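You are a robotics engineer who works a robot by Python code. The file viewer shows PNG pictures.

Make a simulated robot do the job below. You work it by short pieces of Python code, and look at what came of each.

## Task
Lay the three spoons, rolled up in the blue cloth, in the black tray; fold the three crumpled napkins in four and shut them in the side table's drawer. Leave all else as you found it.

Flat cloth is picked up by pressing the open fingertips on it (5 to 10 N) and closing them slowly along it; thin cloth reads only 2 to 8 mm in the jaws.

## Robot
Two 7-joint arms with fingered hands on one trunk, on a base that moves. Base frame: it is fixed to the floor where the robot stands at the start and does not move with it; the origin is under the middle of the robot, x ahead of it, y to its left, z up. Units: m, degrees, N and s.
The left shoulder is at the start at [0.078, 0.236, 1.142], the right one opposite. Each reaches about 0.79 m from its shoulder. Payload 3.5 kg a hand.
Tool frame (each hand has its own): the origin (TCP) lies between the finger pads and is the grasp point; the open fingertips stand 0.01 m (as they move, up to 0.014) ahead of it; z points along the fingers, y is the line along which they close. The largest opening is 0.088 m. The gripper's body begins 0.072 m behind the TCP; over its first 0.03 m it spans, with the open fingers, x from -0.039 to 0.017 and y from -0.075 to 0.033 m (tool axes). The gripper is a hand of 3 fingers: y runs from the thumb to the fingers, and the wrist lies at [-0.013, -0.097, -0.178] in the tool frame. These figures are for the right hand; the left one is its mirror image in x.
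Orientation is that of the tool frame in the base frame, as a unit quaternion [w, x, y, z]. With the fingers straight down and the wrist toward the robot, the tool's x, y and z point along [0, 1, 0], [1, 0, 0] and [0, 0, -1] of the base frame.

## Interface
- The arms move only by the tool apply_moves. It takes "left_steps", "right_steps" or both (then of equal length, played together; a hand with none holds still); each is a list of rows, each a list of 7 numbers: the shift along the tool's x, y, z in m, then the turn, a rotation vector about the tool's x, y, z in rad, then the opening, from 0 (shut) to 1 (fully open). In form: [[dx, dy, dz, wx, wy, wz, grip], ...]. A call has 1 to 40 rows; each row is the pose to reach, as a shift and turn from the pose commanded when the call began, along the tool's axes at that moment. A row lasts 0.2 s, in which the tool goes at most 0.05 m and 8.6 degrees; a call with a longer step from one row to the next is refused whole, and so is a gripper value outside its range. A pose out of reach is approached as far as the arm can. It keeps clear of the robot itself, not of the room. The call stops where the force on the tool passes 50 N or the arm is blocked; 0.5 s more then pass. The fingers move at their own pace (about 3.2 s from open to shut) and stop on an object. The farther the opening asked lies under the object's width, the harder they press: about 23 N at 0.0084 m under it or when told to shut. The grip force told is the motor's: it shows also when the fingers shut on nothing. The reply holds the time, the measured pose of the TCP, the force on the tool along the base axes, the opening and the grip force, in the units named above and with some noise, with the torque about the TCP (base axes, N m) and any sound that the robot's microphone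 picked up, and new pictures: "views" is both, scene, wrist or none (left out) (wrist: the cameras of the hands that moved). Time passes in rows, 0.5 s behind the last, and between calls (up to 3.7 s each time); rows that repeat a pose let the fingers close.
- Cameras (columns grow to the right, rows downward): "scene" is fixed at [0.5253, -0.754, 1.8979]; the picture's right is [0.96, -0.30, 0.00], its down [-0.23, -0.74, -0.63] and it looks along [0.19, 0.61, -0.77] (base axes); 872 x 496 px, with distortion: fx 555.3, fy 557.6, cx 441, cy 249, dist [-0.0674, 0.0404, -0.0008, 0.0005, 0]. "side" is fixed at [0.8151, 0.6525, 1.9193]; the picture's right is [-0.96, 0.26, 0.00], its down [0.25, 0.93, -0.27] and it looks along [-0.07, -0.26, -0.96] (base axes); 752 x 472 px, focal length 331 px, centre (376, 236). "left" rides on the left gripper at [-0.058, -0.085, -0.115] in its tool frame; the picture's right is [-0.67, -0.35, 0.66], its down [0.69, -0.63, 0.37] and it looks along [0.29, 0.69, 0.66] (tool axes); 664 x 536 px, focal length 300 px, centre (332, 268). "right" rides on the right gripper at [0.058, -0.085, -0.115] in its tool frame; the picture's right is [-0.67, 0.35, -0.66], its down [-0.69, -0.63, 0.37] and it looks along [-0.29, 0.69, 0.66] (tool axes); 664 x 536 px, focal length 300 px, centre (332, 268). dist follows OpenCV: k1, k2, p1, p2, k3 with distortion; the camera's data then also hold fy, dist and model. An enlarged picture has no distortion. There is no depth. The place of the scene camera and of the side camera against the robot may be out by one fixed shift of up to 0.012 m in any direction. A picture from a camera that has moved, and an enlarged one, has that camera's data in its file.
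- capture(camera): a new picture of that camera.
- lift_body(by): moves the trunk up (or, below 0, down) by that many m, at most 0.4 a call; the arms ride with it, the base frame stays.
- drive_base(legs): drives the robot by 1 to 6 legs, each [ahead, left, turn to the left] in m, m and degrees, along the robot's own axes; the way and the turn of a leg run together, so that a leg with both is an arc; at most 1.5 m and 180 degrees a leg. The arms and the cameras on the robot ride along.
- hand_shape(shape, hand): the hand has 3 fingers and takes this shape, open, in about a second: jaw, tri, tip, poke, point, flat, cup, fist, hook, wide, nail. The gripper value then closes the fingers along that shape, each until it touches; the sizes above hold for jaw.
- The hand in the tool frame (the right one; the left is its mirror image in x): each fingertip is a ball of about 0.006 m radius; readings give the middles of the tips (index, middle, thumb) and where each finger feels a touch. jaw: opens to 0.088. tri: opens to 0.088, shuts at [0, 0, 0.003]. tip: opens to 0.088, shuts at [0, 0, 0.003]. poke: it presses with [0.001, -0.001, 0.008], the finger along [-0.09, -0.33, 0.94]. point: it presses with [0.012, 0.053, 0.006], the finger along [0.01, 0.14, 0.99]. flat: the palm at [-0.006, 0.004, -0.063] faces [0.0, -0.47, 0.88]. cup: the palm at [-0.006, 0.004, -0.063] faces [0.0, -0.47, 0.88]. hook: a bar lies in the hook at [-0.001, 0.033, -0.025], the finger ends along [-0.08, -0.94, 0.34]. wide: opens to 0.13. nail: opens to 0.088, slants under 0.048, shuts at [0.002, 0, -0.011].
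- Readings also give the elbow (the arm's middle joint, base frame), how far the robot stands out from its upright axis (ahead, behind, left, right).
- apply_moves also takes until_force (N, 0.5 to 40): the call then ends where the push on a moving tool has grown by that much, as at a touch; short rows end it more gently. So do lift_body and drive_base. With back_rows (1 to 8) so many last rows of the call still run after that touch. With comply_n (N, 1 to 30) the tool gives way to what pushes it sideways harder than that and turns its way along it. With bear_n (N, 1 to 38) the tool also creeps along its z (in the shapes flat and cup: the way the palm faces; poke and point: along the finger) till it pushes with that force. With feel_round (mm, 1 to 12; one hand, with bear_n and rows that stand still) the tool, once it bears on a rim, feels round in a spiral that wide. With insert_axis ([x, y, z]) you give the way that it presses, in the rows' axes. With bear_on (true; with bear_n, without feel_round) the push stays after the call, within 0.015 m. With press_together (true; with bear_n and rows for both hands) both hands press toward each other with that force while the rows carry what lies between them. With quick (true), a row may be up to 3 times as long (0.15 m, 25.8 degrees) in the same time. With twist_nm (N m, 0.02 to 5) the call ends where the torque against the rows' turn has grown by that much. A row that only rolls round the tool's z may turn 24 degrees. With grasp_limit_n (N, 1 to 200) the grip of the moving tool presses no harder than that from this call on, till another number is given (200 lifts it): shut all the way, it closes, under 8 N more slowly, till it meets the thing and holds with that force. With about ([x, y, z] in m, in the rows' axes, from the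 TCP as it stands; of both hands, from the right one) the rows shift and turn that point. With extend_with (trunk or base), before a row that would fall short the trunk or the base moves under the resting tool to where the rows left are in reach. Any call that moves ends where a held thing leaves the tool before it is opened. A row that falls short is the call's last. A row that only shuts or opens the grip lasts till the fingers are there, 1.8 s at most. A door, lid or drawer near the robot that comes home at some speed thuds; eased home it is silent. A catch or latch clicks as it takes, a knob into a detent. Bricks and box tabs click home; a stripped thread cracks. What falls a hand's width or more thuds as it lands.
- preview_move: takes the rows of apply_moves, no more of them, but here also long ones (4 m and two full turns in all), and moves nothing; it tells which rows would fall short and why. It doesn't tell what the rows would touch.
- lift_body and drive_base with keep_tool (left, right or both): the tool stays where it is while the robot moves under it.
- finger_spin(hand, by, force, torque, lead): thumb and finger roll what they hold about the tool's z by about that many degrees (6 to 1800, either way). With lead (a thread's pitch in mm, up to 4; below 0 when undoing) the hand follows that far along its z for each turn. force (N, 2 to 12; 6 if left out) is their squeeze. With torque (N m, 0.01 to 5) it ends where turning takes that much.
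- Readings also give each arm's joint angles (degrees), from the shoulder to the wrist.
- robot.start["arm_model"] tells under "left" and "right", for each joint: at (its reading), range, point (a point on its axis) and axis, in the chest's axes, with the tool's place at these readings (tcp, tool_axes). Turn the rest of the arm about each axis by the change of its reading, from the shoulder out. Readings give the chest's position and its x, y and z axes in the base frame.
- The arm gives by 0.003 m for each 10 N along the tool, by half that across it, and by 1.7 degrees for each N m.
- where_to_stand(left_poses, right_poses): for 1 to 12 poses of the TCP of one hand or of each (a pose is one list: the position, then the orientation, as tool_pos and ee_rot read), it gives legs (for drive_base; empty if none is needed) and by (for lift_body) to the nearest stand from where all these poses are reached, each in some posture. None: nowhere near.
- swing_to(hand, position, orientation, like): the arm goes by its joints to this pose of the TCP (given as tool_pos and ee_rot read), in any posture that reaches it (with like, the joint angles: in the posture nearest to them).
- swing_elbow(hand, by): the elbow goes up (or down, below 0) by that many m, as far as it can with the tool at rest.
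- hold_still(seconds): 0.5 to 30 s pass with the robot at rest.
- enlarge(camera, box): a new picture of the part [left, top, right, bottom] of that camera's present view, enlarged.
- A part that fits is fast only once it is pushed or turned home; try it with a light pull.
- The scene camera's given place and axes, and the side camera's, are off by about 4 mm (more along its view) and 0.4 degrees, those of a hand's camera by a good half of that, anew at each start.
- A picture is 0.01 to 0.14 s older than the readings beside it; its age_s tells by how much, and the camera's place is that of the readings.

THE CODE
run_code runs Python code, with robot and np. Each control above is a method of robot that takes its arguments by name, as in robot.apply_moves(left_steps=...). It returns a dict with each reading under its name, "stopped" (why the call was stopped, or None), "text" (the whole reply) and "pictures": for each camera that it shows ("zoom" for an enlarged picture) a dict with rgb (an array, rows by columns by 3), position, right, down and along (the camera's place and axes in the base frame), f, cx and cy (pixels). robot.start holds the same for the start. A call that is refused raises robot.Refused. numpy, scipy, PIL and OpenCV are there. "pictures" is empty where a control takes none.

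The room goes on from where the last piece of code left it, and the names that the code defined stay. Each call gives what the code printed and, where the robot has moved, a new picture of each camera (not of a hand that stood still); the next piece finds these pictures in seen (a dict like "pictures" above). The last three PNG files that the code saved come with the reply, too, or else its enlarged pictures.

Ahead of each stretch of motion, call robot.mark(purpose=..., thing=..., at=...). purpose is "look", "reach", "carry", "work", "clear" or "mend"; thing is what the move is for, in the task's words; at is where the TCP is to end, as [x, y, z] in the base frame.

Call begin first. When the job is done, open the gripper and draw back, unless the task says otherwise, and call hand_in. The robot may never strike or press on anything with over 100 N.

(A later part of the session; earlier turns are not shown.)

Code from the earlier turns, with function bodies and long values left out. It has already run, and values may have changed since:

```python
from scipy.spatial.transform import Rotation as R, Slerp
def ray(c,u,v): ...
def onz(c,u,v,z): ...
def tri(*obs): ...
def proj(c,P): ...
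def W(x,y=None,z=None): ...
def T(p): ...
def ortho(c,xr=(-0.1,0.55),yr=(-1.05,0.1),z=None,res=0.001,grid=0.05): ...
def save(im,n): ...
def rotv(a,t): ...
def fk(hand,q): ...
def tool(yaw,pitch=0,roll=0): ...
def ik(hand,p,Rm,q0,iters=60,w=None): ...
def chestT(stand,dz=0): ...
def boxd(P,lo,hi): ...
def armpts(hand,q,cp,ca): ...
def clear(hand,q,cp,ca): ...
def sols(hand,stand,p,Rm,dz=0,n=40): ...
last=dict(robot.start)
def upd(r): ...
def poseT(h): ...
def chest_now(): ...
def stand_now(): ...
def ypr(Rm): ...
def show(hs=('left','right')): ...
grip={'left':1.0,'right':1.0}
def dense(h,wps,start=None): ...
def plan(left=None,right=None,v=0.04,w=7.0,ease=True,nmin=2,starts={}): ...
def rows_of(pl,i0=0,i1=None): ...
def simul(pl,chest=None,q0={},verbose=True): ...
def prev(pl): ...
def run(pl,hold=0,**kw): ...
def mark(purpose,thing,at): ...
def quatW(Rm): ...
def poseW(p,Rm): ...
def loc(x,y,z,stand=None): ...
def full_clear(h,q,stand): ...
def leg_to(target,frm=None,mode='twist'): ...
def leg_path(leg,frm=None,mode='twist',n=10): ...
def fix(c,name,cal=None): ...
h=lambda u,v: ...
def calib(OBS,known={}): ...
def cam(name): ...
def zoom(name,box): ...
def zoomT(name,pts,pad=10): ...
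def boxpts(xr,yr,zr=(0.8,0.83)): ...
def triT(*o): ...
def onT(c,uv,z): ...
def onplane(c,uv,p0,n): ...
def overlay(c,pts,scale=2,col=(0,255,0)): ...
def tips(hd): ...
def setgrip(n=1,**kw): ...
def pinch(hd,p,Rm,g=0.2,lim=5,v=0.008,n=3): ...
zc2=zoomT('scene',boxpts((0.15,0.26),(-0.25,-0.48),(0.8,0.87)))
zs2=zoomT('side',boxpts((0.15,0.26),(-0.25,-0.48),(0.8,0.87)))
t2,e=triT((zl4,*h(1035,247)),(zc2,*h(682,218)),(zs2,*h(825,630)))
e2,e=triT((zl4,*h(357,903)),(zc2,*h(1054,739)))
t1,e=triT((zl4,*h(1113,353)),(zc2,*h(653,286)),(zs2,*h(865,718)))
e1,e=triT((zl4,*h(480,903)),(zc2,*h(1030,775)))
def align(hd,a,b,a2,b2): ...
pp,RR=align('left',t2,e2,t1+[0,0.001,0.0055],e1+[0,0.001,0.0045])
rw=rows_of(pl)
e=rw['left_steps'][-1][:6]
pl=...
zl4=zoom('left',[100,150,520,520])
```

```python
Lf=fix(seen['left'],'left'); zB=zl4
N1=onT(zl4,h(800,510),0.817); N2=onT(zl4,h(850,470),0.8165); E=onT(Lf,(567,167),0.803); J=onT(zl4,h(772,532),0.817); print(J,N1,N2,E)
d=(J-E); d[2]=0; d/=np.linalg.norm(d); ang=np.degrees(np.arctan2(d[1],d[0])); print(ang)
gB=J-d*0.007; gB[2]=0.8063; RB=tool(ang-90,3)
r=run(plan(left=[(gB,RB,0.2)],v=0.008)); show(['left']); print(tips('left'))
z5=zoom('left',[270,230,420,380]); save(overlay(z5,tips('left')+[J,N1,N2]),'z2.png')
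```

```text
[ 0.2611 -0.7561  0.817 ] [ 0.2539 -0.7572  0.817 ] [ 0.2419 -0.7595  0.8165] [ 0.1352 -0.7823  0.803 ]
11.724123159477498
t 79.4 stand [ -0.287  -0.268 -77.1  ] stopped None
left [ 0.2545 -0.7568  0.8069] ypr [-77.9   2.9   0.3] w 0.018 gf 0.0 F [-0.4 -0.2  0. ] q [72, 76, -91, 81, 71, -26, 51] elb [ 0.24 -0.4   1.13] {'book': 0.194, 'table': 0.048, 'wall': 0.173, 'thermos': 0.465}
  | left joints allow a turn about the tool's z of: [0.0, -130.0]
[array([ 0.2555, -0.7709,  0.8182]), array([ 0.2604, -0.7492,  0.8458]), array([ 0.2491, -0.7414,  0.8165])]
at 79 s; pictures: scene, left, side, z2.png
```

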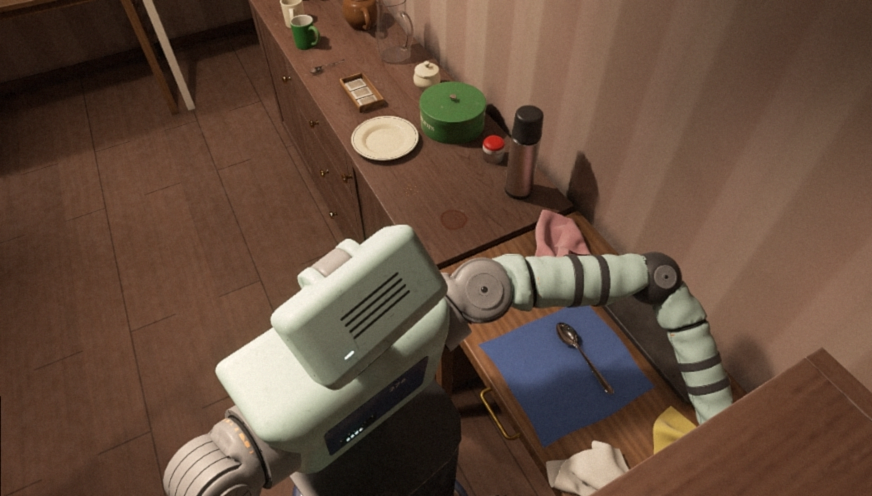

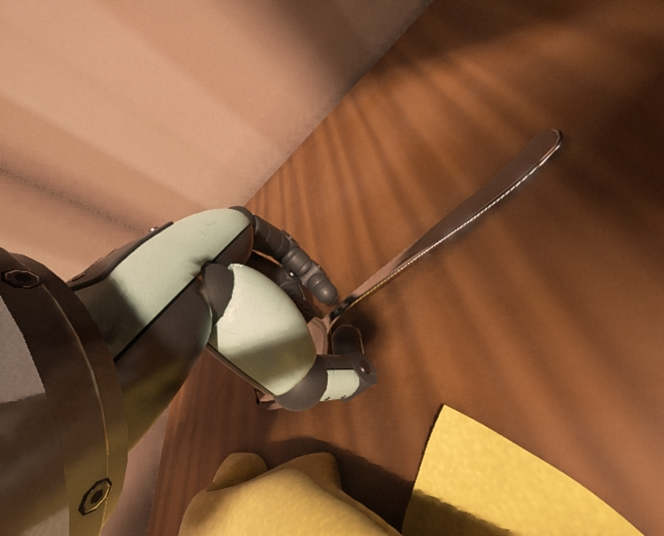

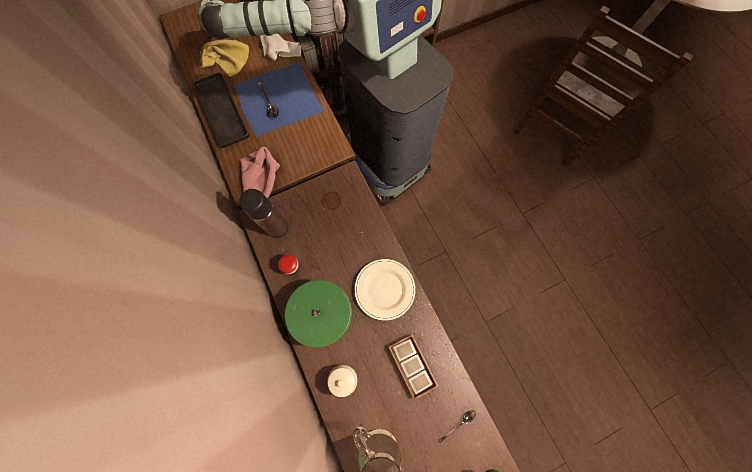

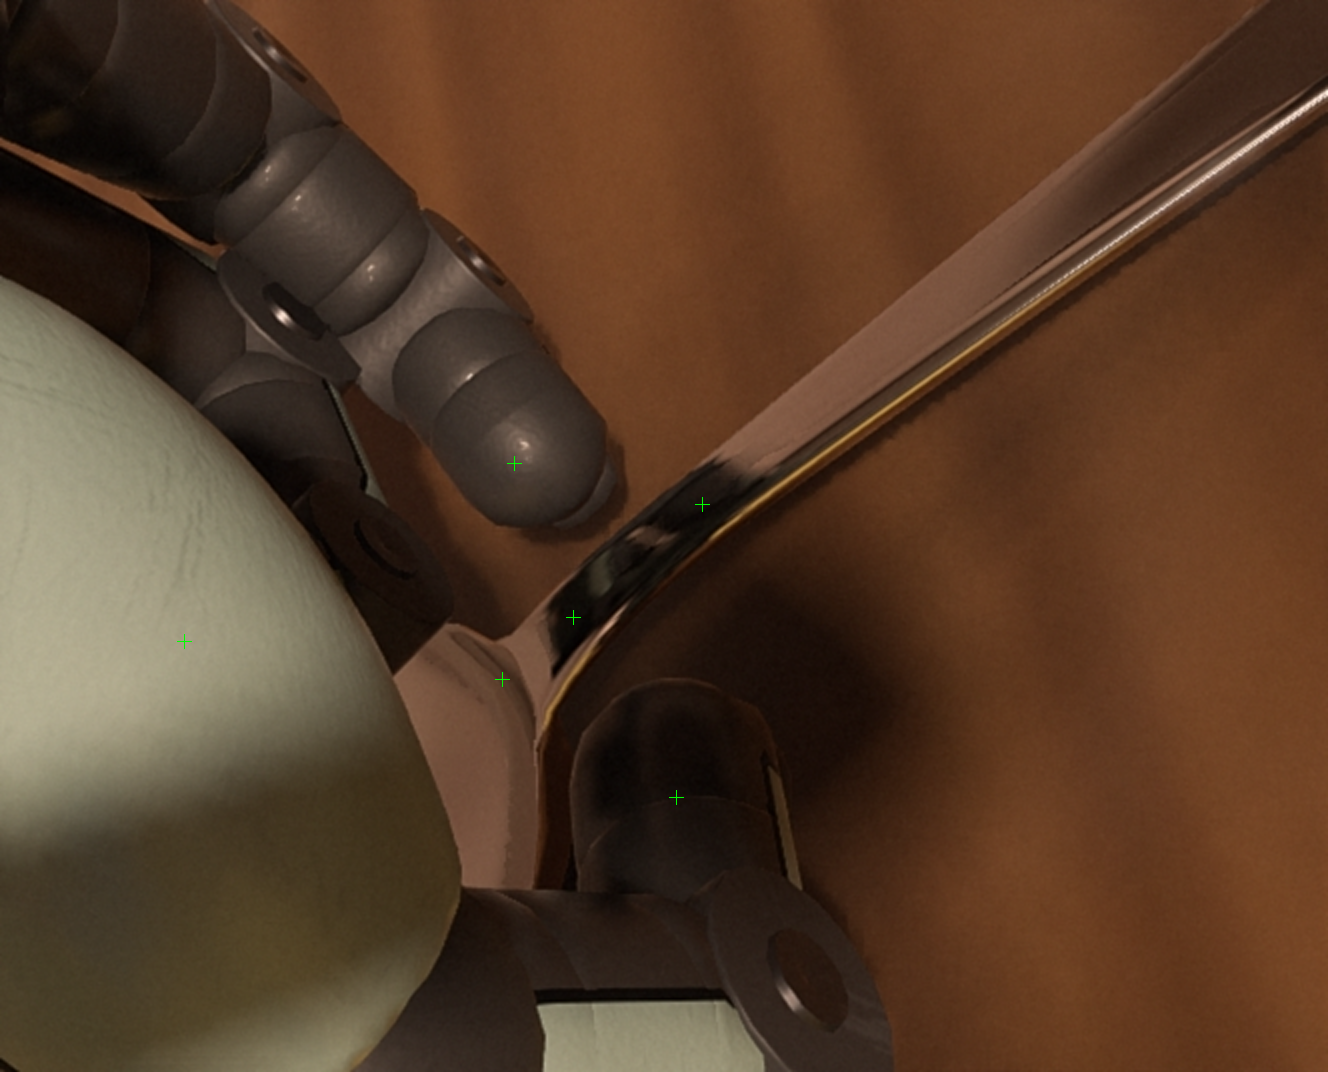

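```python
r=setgrip(n=3,left=0.0,grasp_limit_n=5); show(['left']); print(tips('left'))
import re
def touches(hd):
    for l in last['text'].split('\n'):
        if l.startswith(hd+'_touch'): return [np.array(eval(x)) for x in re.findall(r'\[[-0-9., e]+\]',l)]
    return []
tc=touches('left')
if len(tc)==2 and last['left_gripper_width']>0.001 and last['left_finger_force']>3:
    p,Rm=poseT('left'); mark('carry','the third spoon',(0.205,-0.345,0.818))
    r=run(plan(left=[(p+[0,-0.002,0.03],Rm,0),((0.245,-0.75,0.895),Rm,0)],v=[0.008,0.02])); show(['left'])
z5=zoom('left',[150,100,600,500]); save(overlay(z5,tips('left')),'z2.png')
```

```text
t 81.0 stand [ -0.287  -0.268 -77.1  ] stopped None
left [ 0.2548 -0.7573  0.8067] ypr [-77.9   2.9   0.3] w 0.0014 gf 5.4 F [-0.5 -0.   0.3] q [72, 76, -91, 81, 72, -26, 50] elb [ 0.24 -0.4   1.13] {'book': 0.194, 'table': 0.048, 'wall': 0.173, 'thermos': 0.465}
  | left_touch: [[-0.004, 0.0009, -0.0095], -, [-0.0023, -0.005, -0.0096]]
  | left joints allow a turn about the tool's z of: [0.0, -130.0]
[array([ 0.2513, -0.7629,  0.8168]), array([ 0.2612, -0.7502,  0.8502]), array([ 0.2512, -0.7467,  0.8177])]
t 83.3 stand [ -0.287  -0.268 -77.1  ] stopped None
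left [ 0.2453 -0.7494  0.8943] ypr [-78.1   2.9   0.5] w 0.0 gf 4.4 F [ 0.   0.1 -3.2] q [82, 85, -92, 92, 81, -36, 49] elb [ 0.25 -0.38  1.18] {'book': 0.185, 'table': 0.135, 'wall': 0.172, 'thermos': 0.452}
  | left_touch: [[-0.0028, 0.0003, -0.0076], -, [-0.0024, -0.0054, -0.0055]]
  | left joints allow a turn about the tool's z of: [0.0, -130.0]
at 83 s; pictures: scene, left, side, z2.png
```

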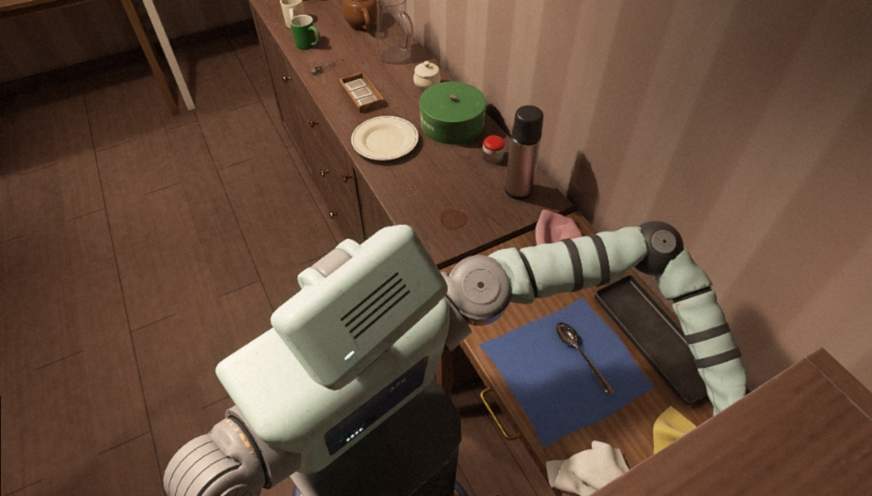

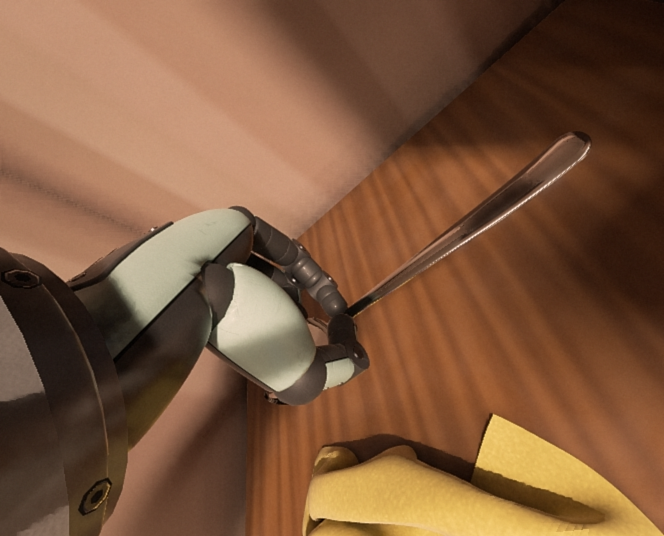

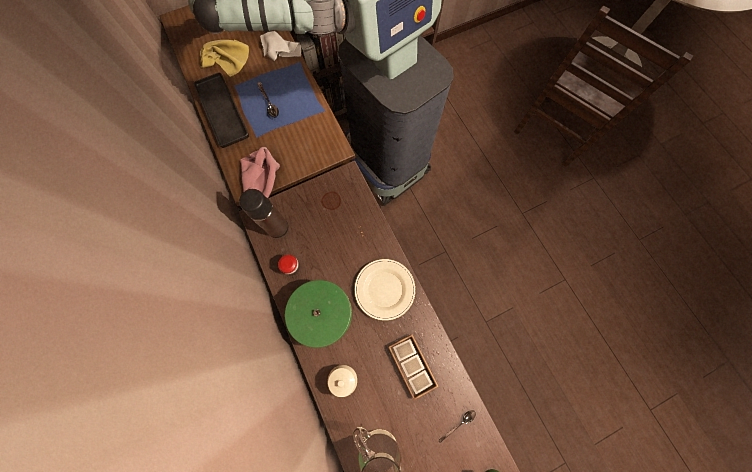

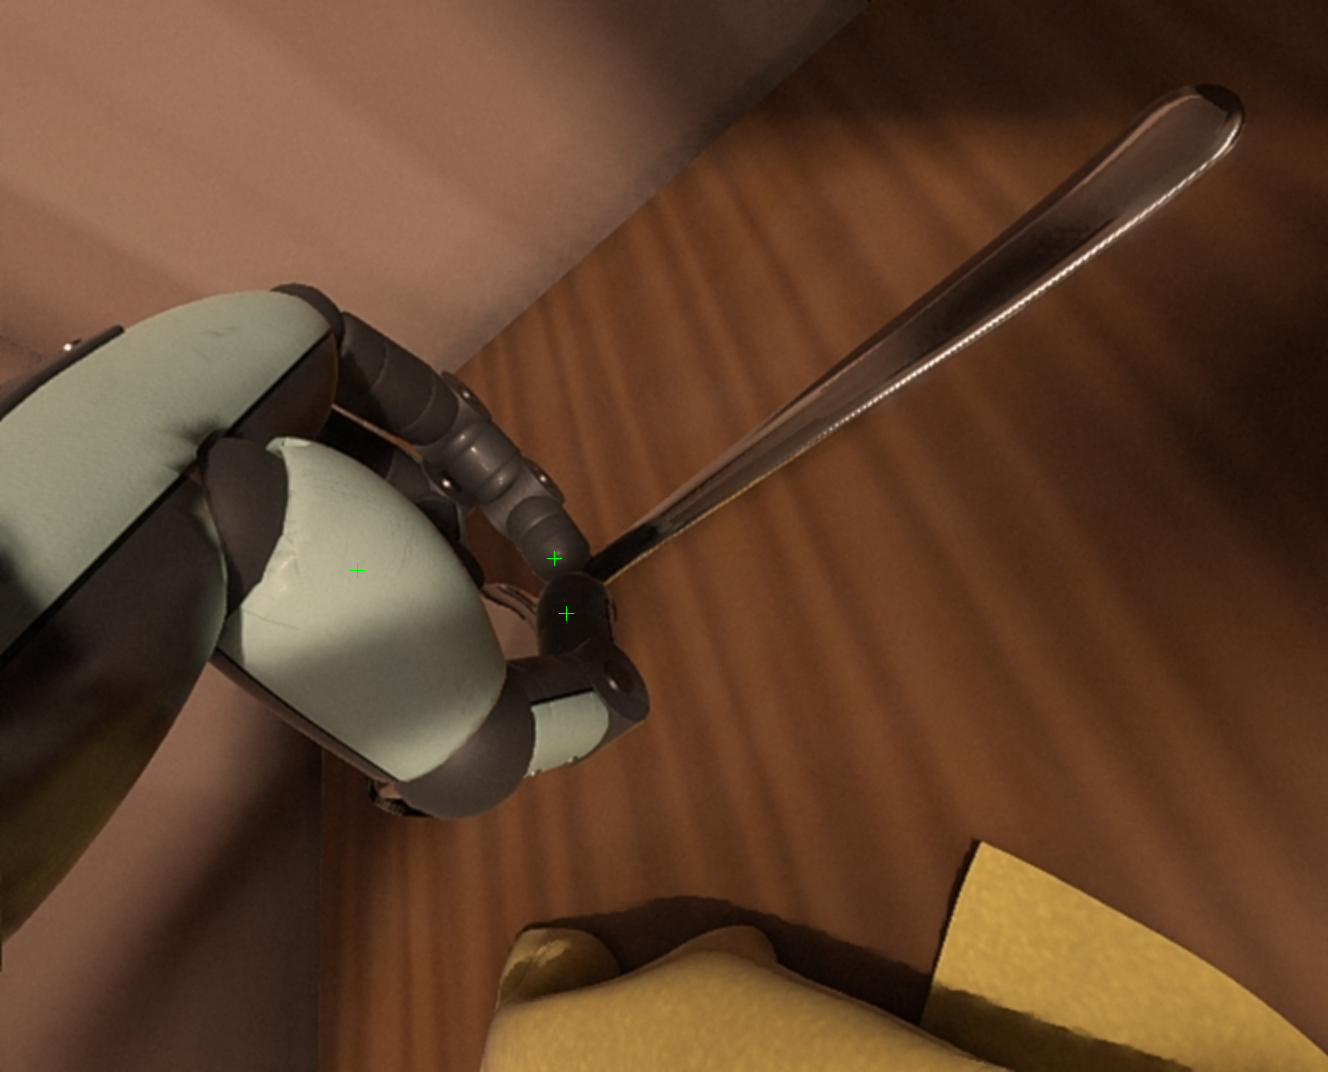

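```python
pk=np.array([0.24,-0.46,0.875]); Rk=tool(-62,3)
pl=plan(left=[((0.243,-0.60,0.895),tool(-72,3),0),(pk,Rk,0)],v=0.035); res=simul(pl); prev(pl)
tgt=(-0.318,-0.21,-16); lg=leg_to(tgt); P=leg_path(lg,n=12); q=res['left']; print(lg)
for s in P:
    cp,ca=chestT(s); q,ok=ik('left',ca.T@(pk-cp),ca.T@Rk,q); c,pts=clear('left',q,cp,ca)
    a=np.radians(s[2]); sk=max(s[0]+np.cos(a)*x-np.sin(a)*y for x,y in [(0.2,0.09),(0.19,0.14),(0.15,0.18),(-0.2,0.18)])
    print(s.round(2),ok,q.round(0),pts[3].round(2),c['wall'],c['thermos'],'R book',round(full_clear('right',last['right_joint angles'],s),3),'skirt',round(sk,3))
```

```text
left rows 10 bad [] {'book': 0.185, 'table': 0.113, 'wall': 0.163, 'thermos': 0.309} q end [  71.  129. -110.  137.   21.  -30.  103.] elb [ 0.21 -0.16  1.26] max dq 9.0
every row is in reach
left fingertips at the last pose, as now bent (base frame): [[1.04, -0.391, 0.885], [1.045, -0.377, 0.921], [1.034, -0.38, 0.886]]
[-0.0662927505579121, 0.018687818784736385, 61.09999999999999]
[ -0.29  -0.27 -77.1 ] True [  71.  130. -111.  138.   20.  -30.  103.] [ 0.21 -0.16  1.26] 0.207 0.31 R book 0.085 skirt -0.079
[ -0.29  -0.26 -72.01] True [  71.  121. -103.  136.   29.  -35.   99.] [ 0.22 -0.15  1.24] 0.196 0.287 R book 0.093 skirt -0.07
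[ -0.29  -0.26 -66.92] True [ 72. 112. -98. 134.  38. -39.  95.] [ 0.23 -0.14  1.22] 0.185 0.264 R book 0.092 skirt -0.064
[ -0.29  -0.25 -61.82] True [ 75. 103. -95. 130.  44. -43.  90.] [ 0.24 -0.12  1.21] 0.179 0.243 R book 0.079 skirt -0.059
[ -0.29  -0.25 -56.73] True [ 78.  94. -94. 125.  50. -45.  87.] [ 0.24 -0.11  1.19] 0.177 0.228 R book 0.068 skirt -0.058
[ -0.29  -0.24 -51.64] True [ 81.  85. -93. 120.  54. -47.  83.] [ 0.24 -0.11  1.18] 0.18 0.217 R book 0.06 skirt -0.058
[ -0.29  -0.23 -46.55] True [ 84.  76. -93. 115.  58. -47.  79.] [ 0.23 -0.1   1.17] 0.187 0.212 R book 0.054 skirt -0.061
[ -0.3   -0.23 -41.46] True [ 87.  67. -93. 108.  62. -47.  75.] [ 0.22 -0.1   1.16] 0.198 0.21 R book 0.051 skirt -0.063
[ -0.3   -0.23 -36.37] True [ 90.  59. -93. 101.  65. -45.  70.] [ 0.21 -0.09  1.16] 0.207 0.213 R book 0.05 skirt -0.065
[ -0.3   -0.22 -31.28] True [ 92.  50. -93.  93.  70. -44.  64.] [ 0.19 -0.09  1.15] 0.207 0.22 R book 0.052 skirt -0.07
[ -0.31  -0.22 -26.18] True [ 94.  41. -93.  85.  75. -42.  56.] [ 0.17 -0.09  1.15] 0.207 0.231 R book 0.056 skirt -0.077
[ -0.31  -0.21 -21.09] True [ 95.  32. -93.  76.  82. -40.  47.] [ 0.14 -0.1   1.14] 0.207 0.246 R book 0.063 skirt -0.086
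[ -0.32  -0.21 -16.  ] True [ 96.  22. -91.  65.  90. -40.  36.] [ 0.11 -0.1   1.13] 0.207 0.266 R book 0.072 skirt -0.097
at 83 s; pictures: scene, side
```

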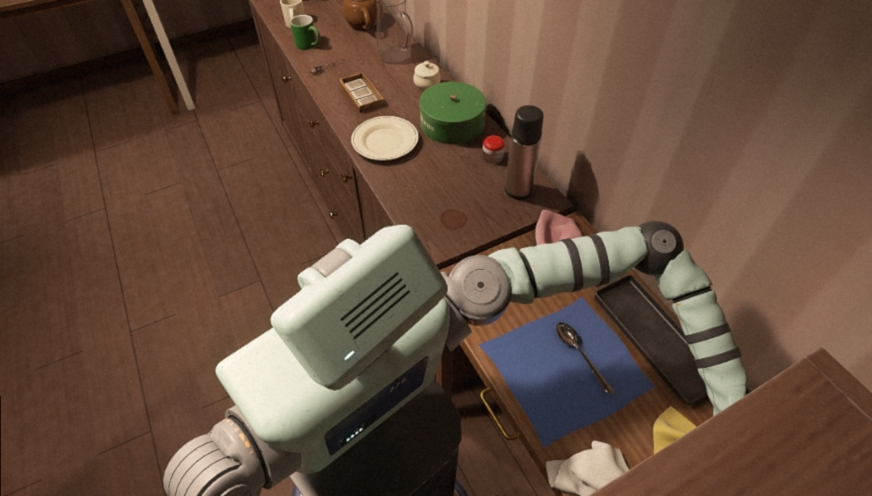

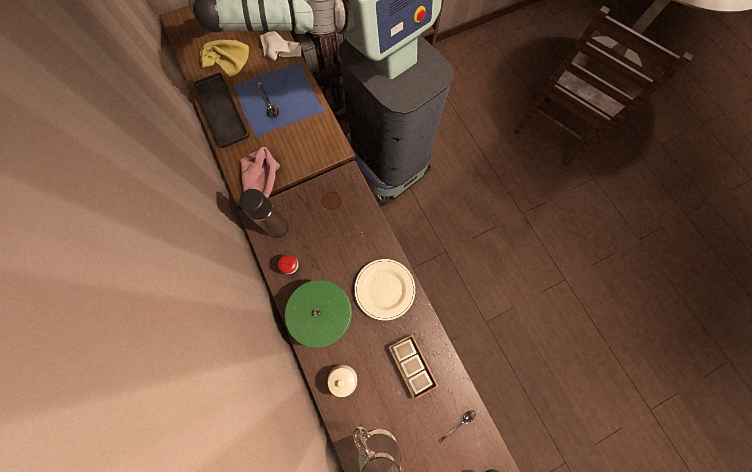

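```python
r=run(pl); show(['left'])
if len(touches('left'))==2:
    r=upd(robot.drive_base(legs=[lg],keep_tool='left')); show()
```

```text
t 85.7 stand [ -0.287  -0.268 -77.1  ] stopped None
left [ 0.2396 -0.46    0.8745] ypr [-62.2   3.1  -0.1] w 0.0 gf 4.8 F [-2.   0.4 -1.2] q [74, 130, -112, 137, 22, -30, 101] elb [ 0.2  -0.16  1.25] {'book': 0.317, 'table': 0.114, 'wall': 0.207, 'thermos': 0.303}
  | left_touch: [[-0.0029, -0.0003, -0.0079], -, [-0.0021, -0.0052, -0.0057]]
  | left joints allow a turn about the tool's z of: [300.0, -60.0]
t 94.5 stand [ -0.319  -0.207 -16.4  ] stopped None
left [ 0.2383 -0.4632  0.8744] ypr [-62.1   3.   -0.2] w 0.0 gf 5.4 F [ 1.  1. -2.] q [97, 23, -93, 65, 91, -39, 36] elb [ 0.11 -0.1   1.14] {'book': 0.311, 'table': 0.115, 'wall': 0.211, 'thermos': 0.271}
right [-0.0106 -0.2471  0.91  ] ypr [53.7 24.9  0.2] w 0.0878 gf 0.1 F [-1.7 -0.3 -2.4] q [26, 21, -41, 140, 58, -83, 25] elb [-0.24 -0.56  0.86] {'book': 0.071, 'table': 0.139, 'wall': 0.381, 'thermos': 0.526}
  | left_touch: [[-0.0037, 0.0, -0.0082], -, [-0.0017, -0.0048, -0.0068]]
at 94 s; pictures: scene, right, left, side
```

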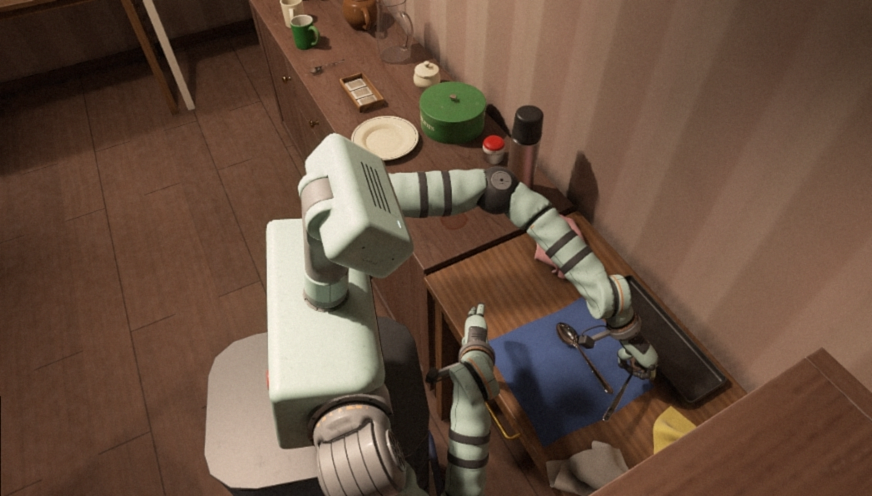

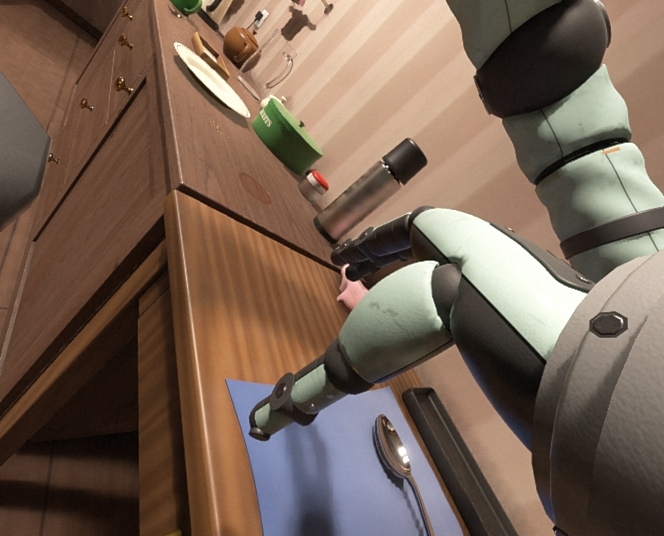

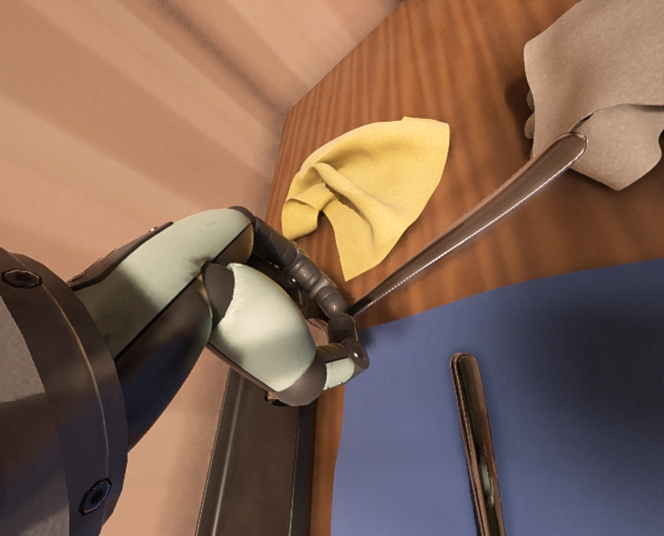

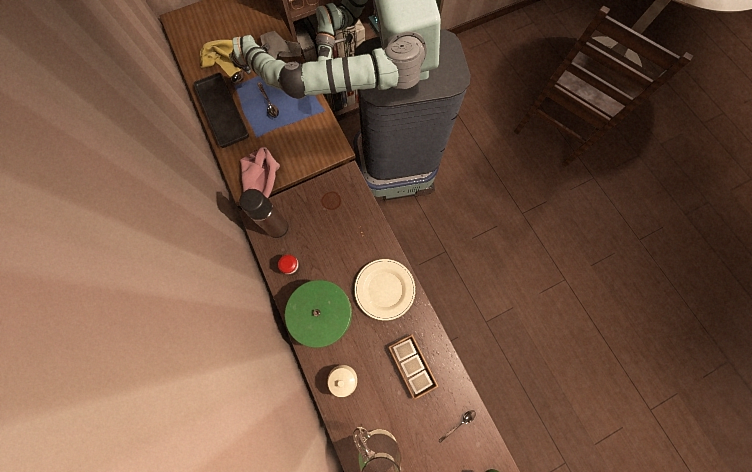

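```python
pl=plan(left=[((0.206,-0.336,0.85),tool(0,3,2),0)],v=0.03,w=6); simul(pl); prev(pl)
r=run(pl); show(['left'])
zl4=zoom('left',[150,80,620,500]); save(overlay(zl4,tips('left')),'z1.png')
zc2=zoomT('scene',boxpts((0.15,0.26),(-0.25,-0.48),(0.8,0.87))); save(overlay(zc2,[]),'z2.png')
zs2=zoomT('side',boxpts((0.15,0.26),(-0.25,-0.48),(0.8,0.87))); save(overlay(zs2,[]),'z3.png')
```

```text
left rows 12 bad [] {'book': 0.299, 'table': 0.088, 'wall': 0.208, 'thermos': 0.262} q end [ 104.   28. -106.   94.   80.  -87.  142.] elb [ 0.11 -0.08  1.17] max dq 15.0
every row is in reach
left fingertips at the last pose, as now bent (base frame): [[0.988, -0.272, 0.86], [0.978, -0.263, 0.897], [0.975, -0.273, 0.861]]
t 97.9 stand [ -0.319  -0.207 -16.4  ] stopped None
left [ 0.206  -0.3345  0.8494] ypr [-0.2  3.1  1.8] w 0.0 gf 5.1 F [-1.7 -2.1  0. ] q [102, 29, -104, 95, 79, -89, 143] elb [ 0.11 -0.08  1.17] {'book': 0.308, 'table': 0.09, 'wall': 0.267, 'thermos': 0.262}
  | left_touch: [[-0.0021, -0.0001, -0.0083], -, [-0.0018, -0.0047, -0.0058]]
  | left joints allow a turn about the tool's z of: [70.0, -50.0]
at 98 s; pictures: scene, left, side, z1.png, z2.png, z3.png
```

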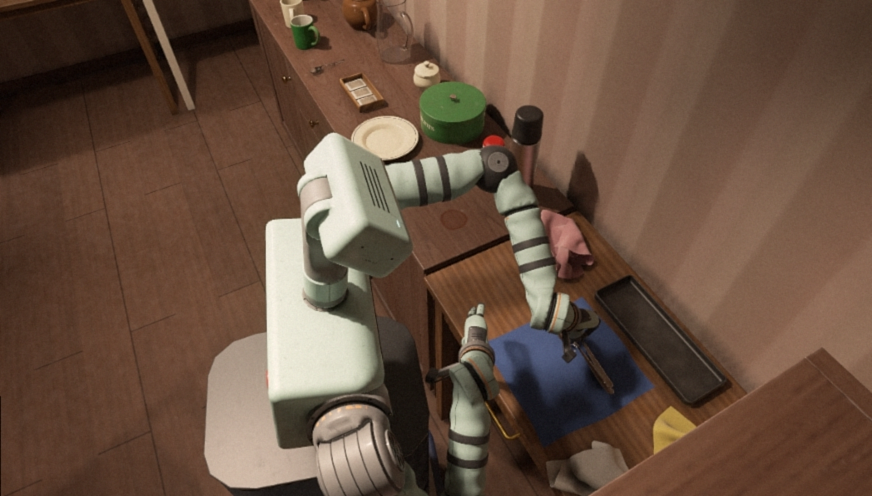

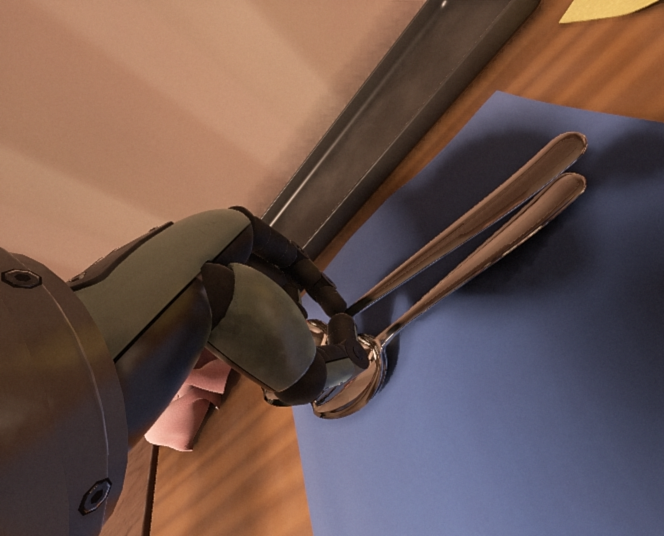

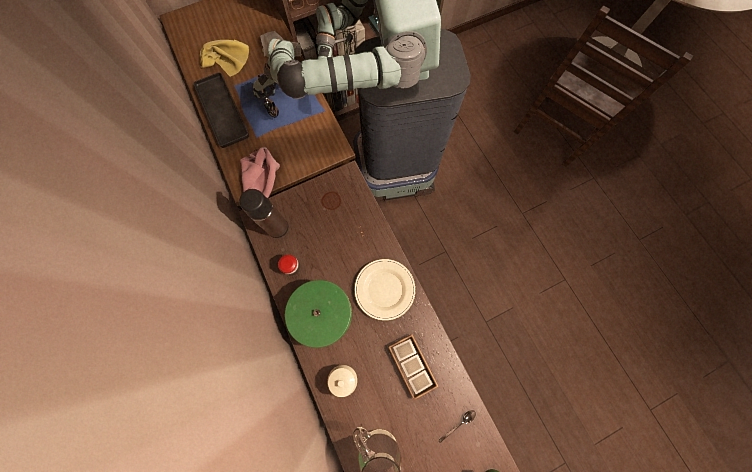

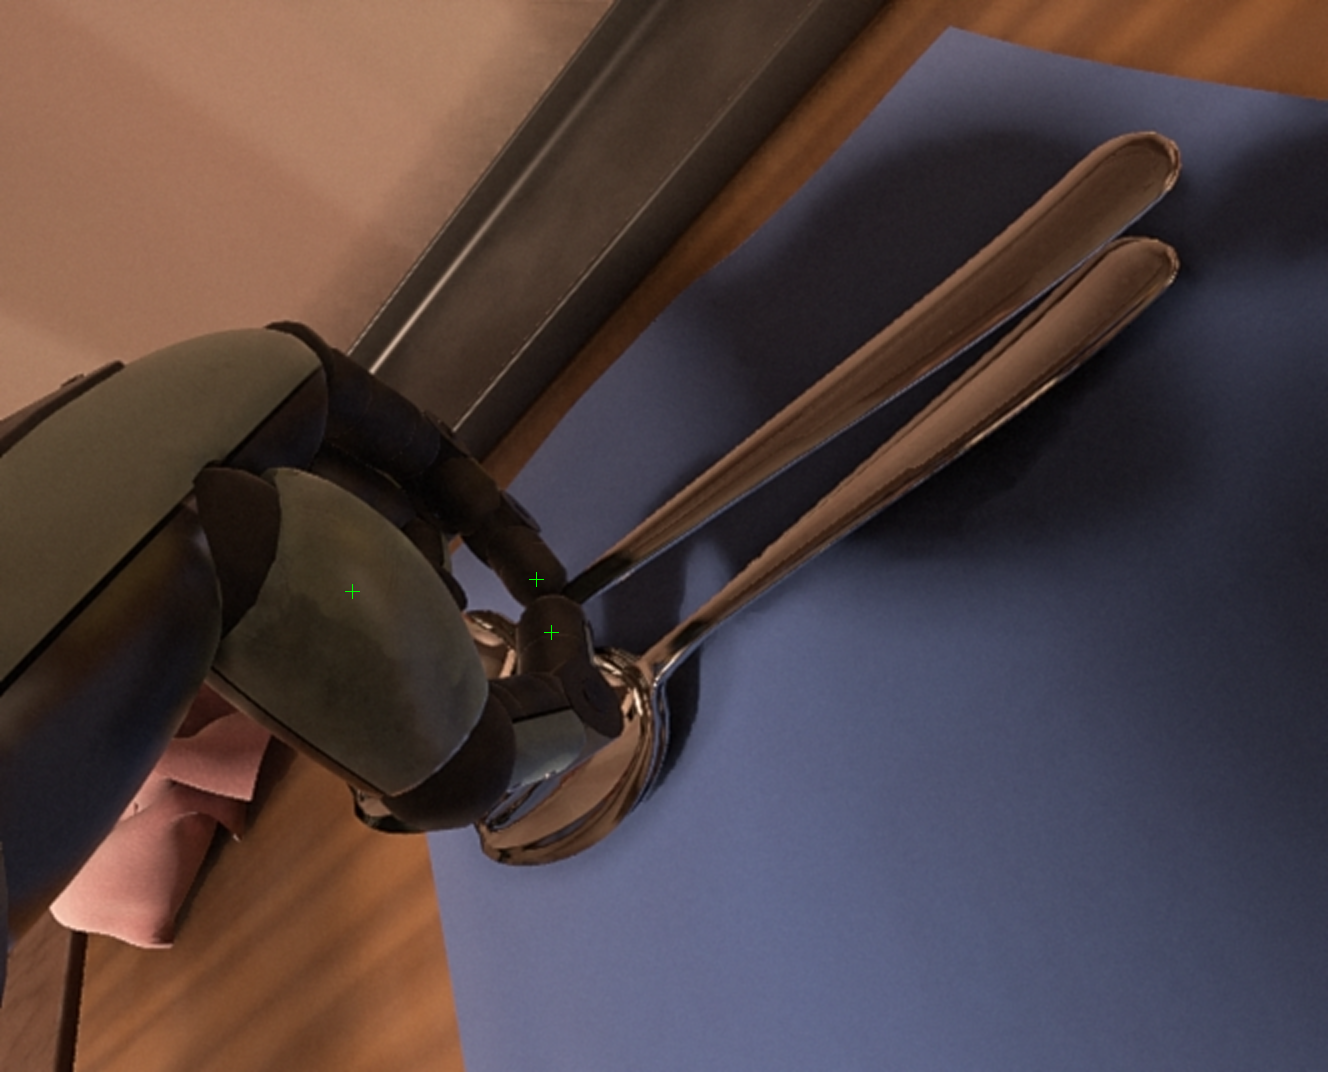

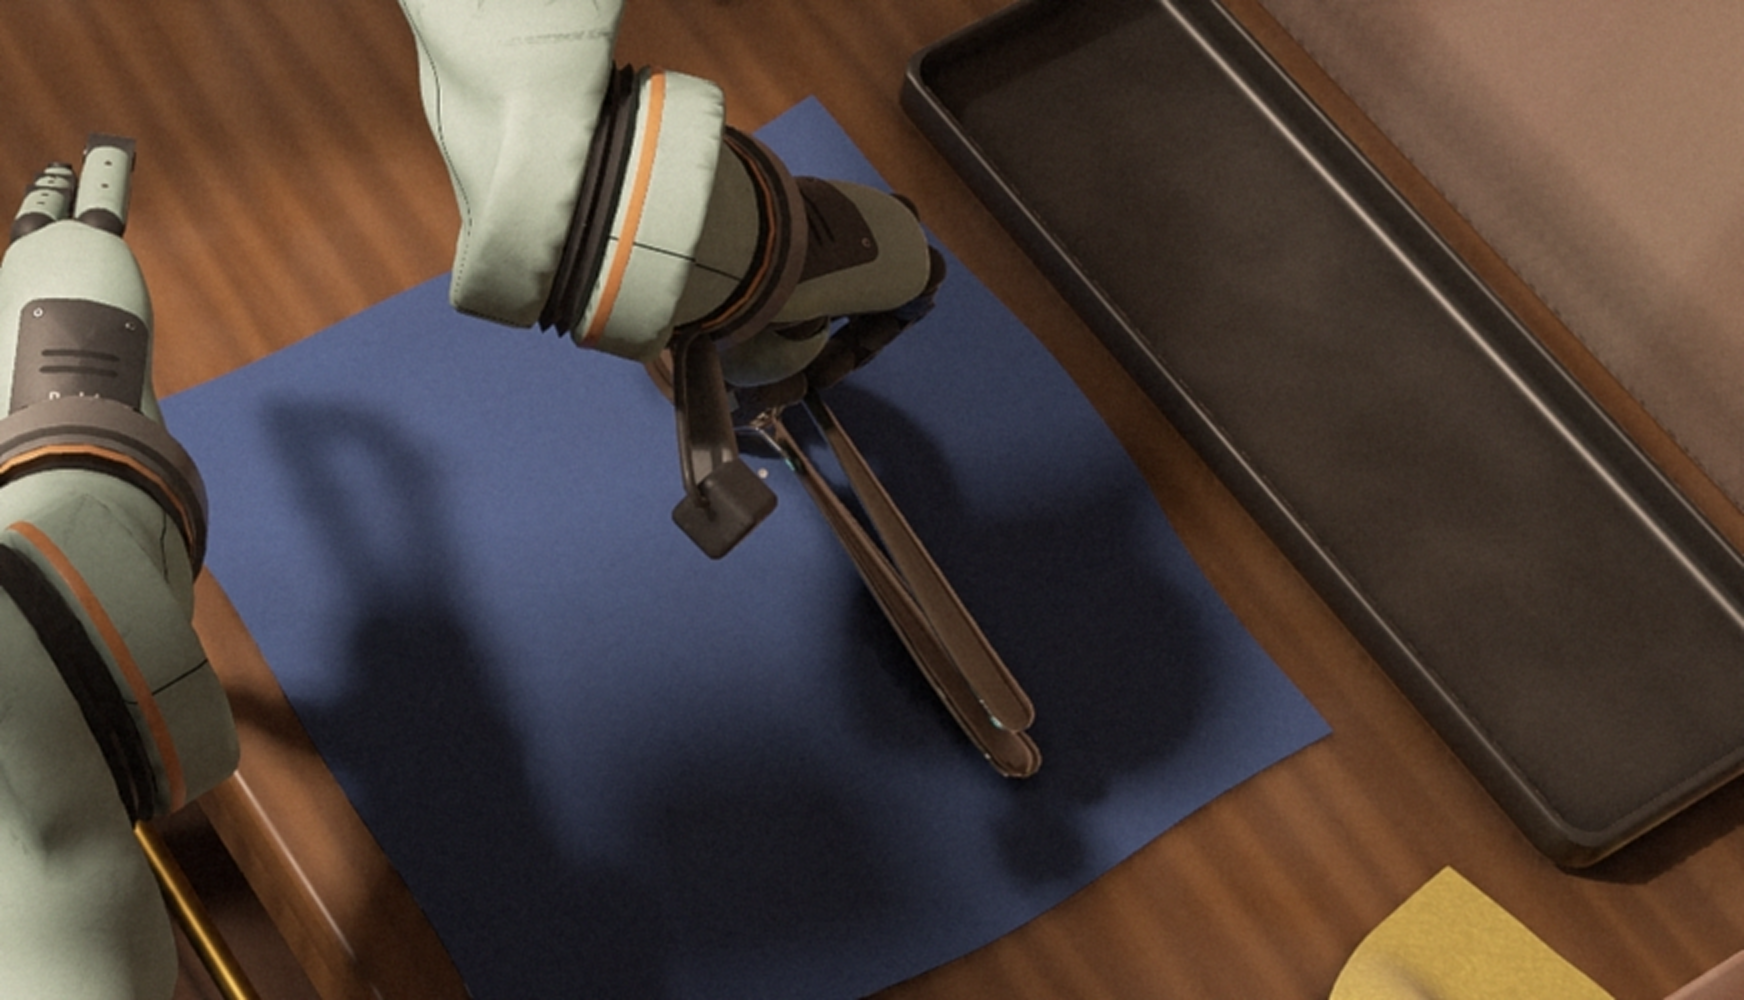

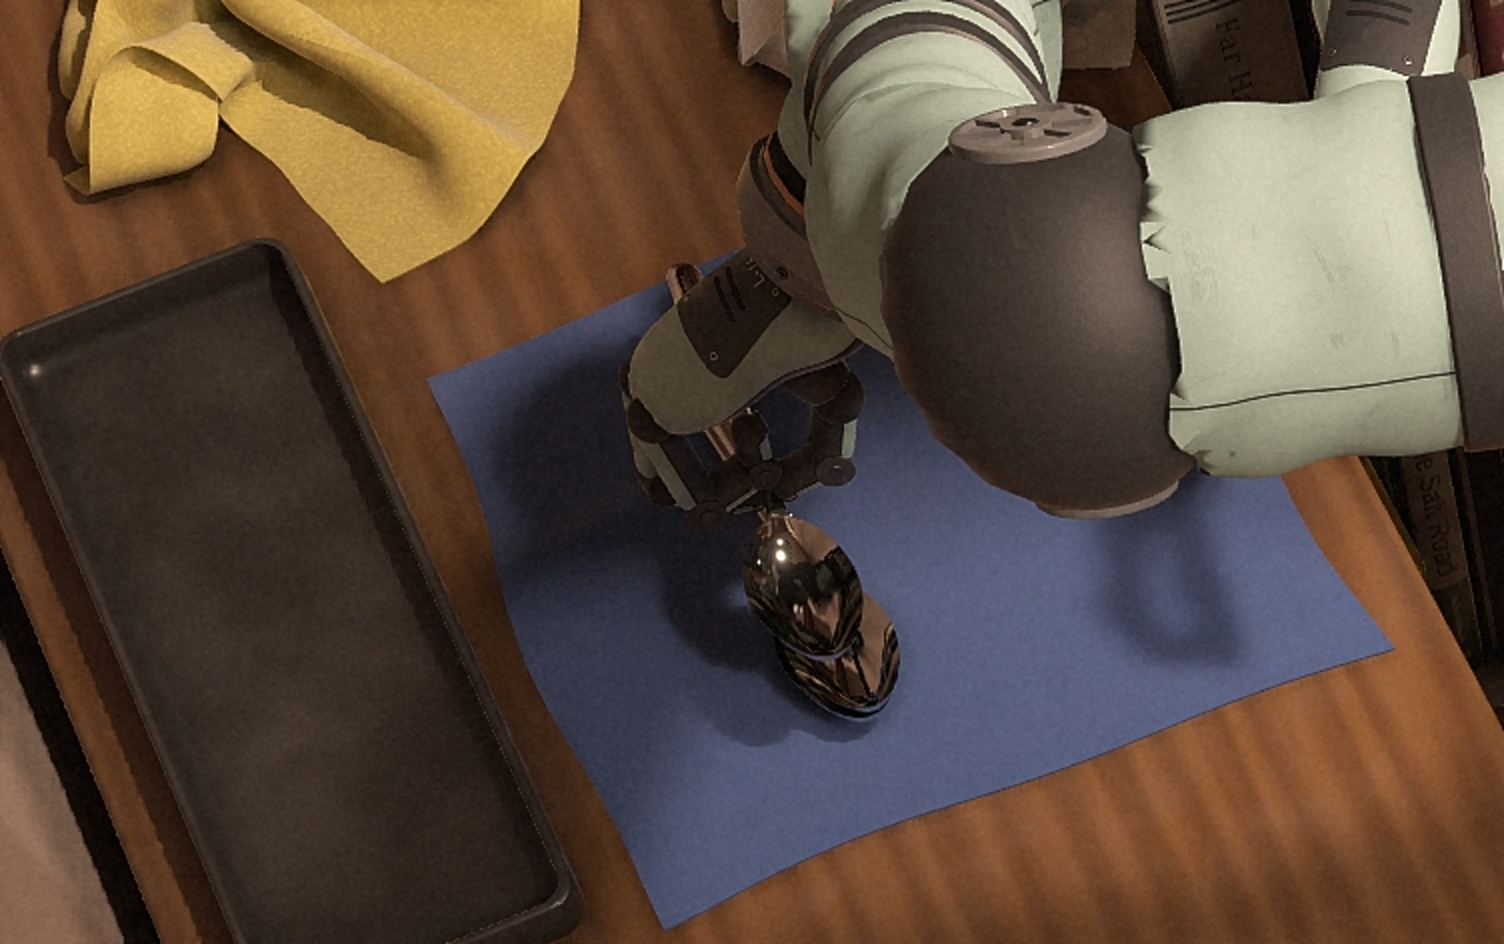

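```python
e3,e=triT((zl4,*h(1168,145)),(zc2,*h(1027,729)),(zs2,*h(678,266))); print(e3,e)
t3,e=triT((zl4,*h(362,812)),(zs2,*h(840,653))); print(t3,e)
e2,e=triT((zl4,*h(1168,250)),(zc2,*h(1028,770))); print(e2,e)
t2,e=triT((zl4,*h(483,828)),(zs2,*h(872,708))); print(t2,e)
for v in (t2-e2,t3-e3): print('len',np.linalg.norm(v),'yaw',np.degrees(np.arctan2(v[1],v[0])),'elev',np.degrees(np.arcsin(v[2]/np.linalg.norm(v))))
pp,RR=align('left',t3,e3,t2+[0,0.000,0.0055],e2+[0,0.000,0.0045]); print(pp,ypr(RR))
assert np.linalg.norm(pp-[0.205,-0.337,0.818])<0.008
pl=plan(left=[(pp,RR,0)],v=0.008,w=3)
rw=rows_of(pl); e=rw['left_steps'][-1][:6]; rw['left_steps']+=[e+[0.0],e+[0.3]]
r=upd(robot.apply_moves(**rw)); grip['left']=0.3; show(['left'])
zl4=zoom('left',[150,80,620,500]); save(overlay(zl4,tips('left')),'z1.png')
```

```text
[ 0.1972 -0.4567  0.8423] [0.0009, 0.0003, 0.0009]
[ 0.205  -0.2685  0.8526] [0.0, 0.0]
[ 0.2074 -0.4581  0.8048] [0.0005, 0.0005]
[ 0.2035 -0.2703  0.8181] [0.0004, 0.0004]
len 0.18831090952472918 yaw 91.19861122402362 elev 4.05602724278035
len 0.18861334128261772 yaw 87.6296050511168 elev 3.120799197855905
[ 0.2086 -0.336   0.819 ] [3.2347 3.38   3.0566]
t 100.8 stand [ -0.319  -0.207 -16.4  ] stopped None
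left [ 0.2081 -0.3358  0.8192] ypr [3.4 3.3 3.3] w 0.0259 gf 0.1 F [-3.1 -0.4  0. ] q [99, 25, -106, 89, 80, -90, 145] elb [ 0.11 -0.1   1.15] {'book': 0.302, 'table': 0.06, 'wall': 0.264, 'thermos': 0.268}
  | left joints allow a turn about the tool's z of: [70.0, -50.0]
at 101 s; pictures: scene, left, side, z1.png
```

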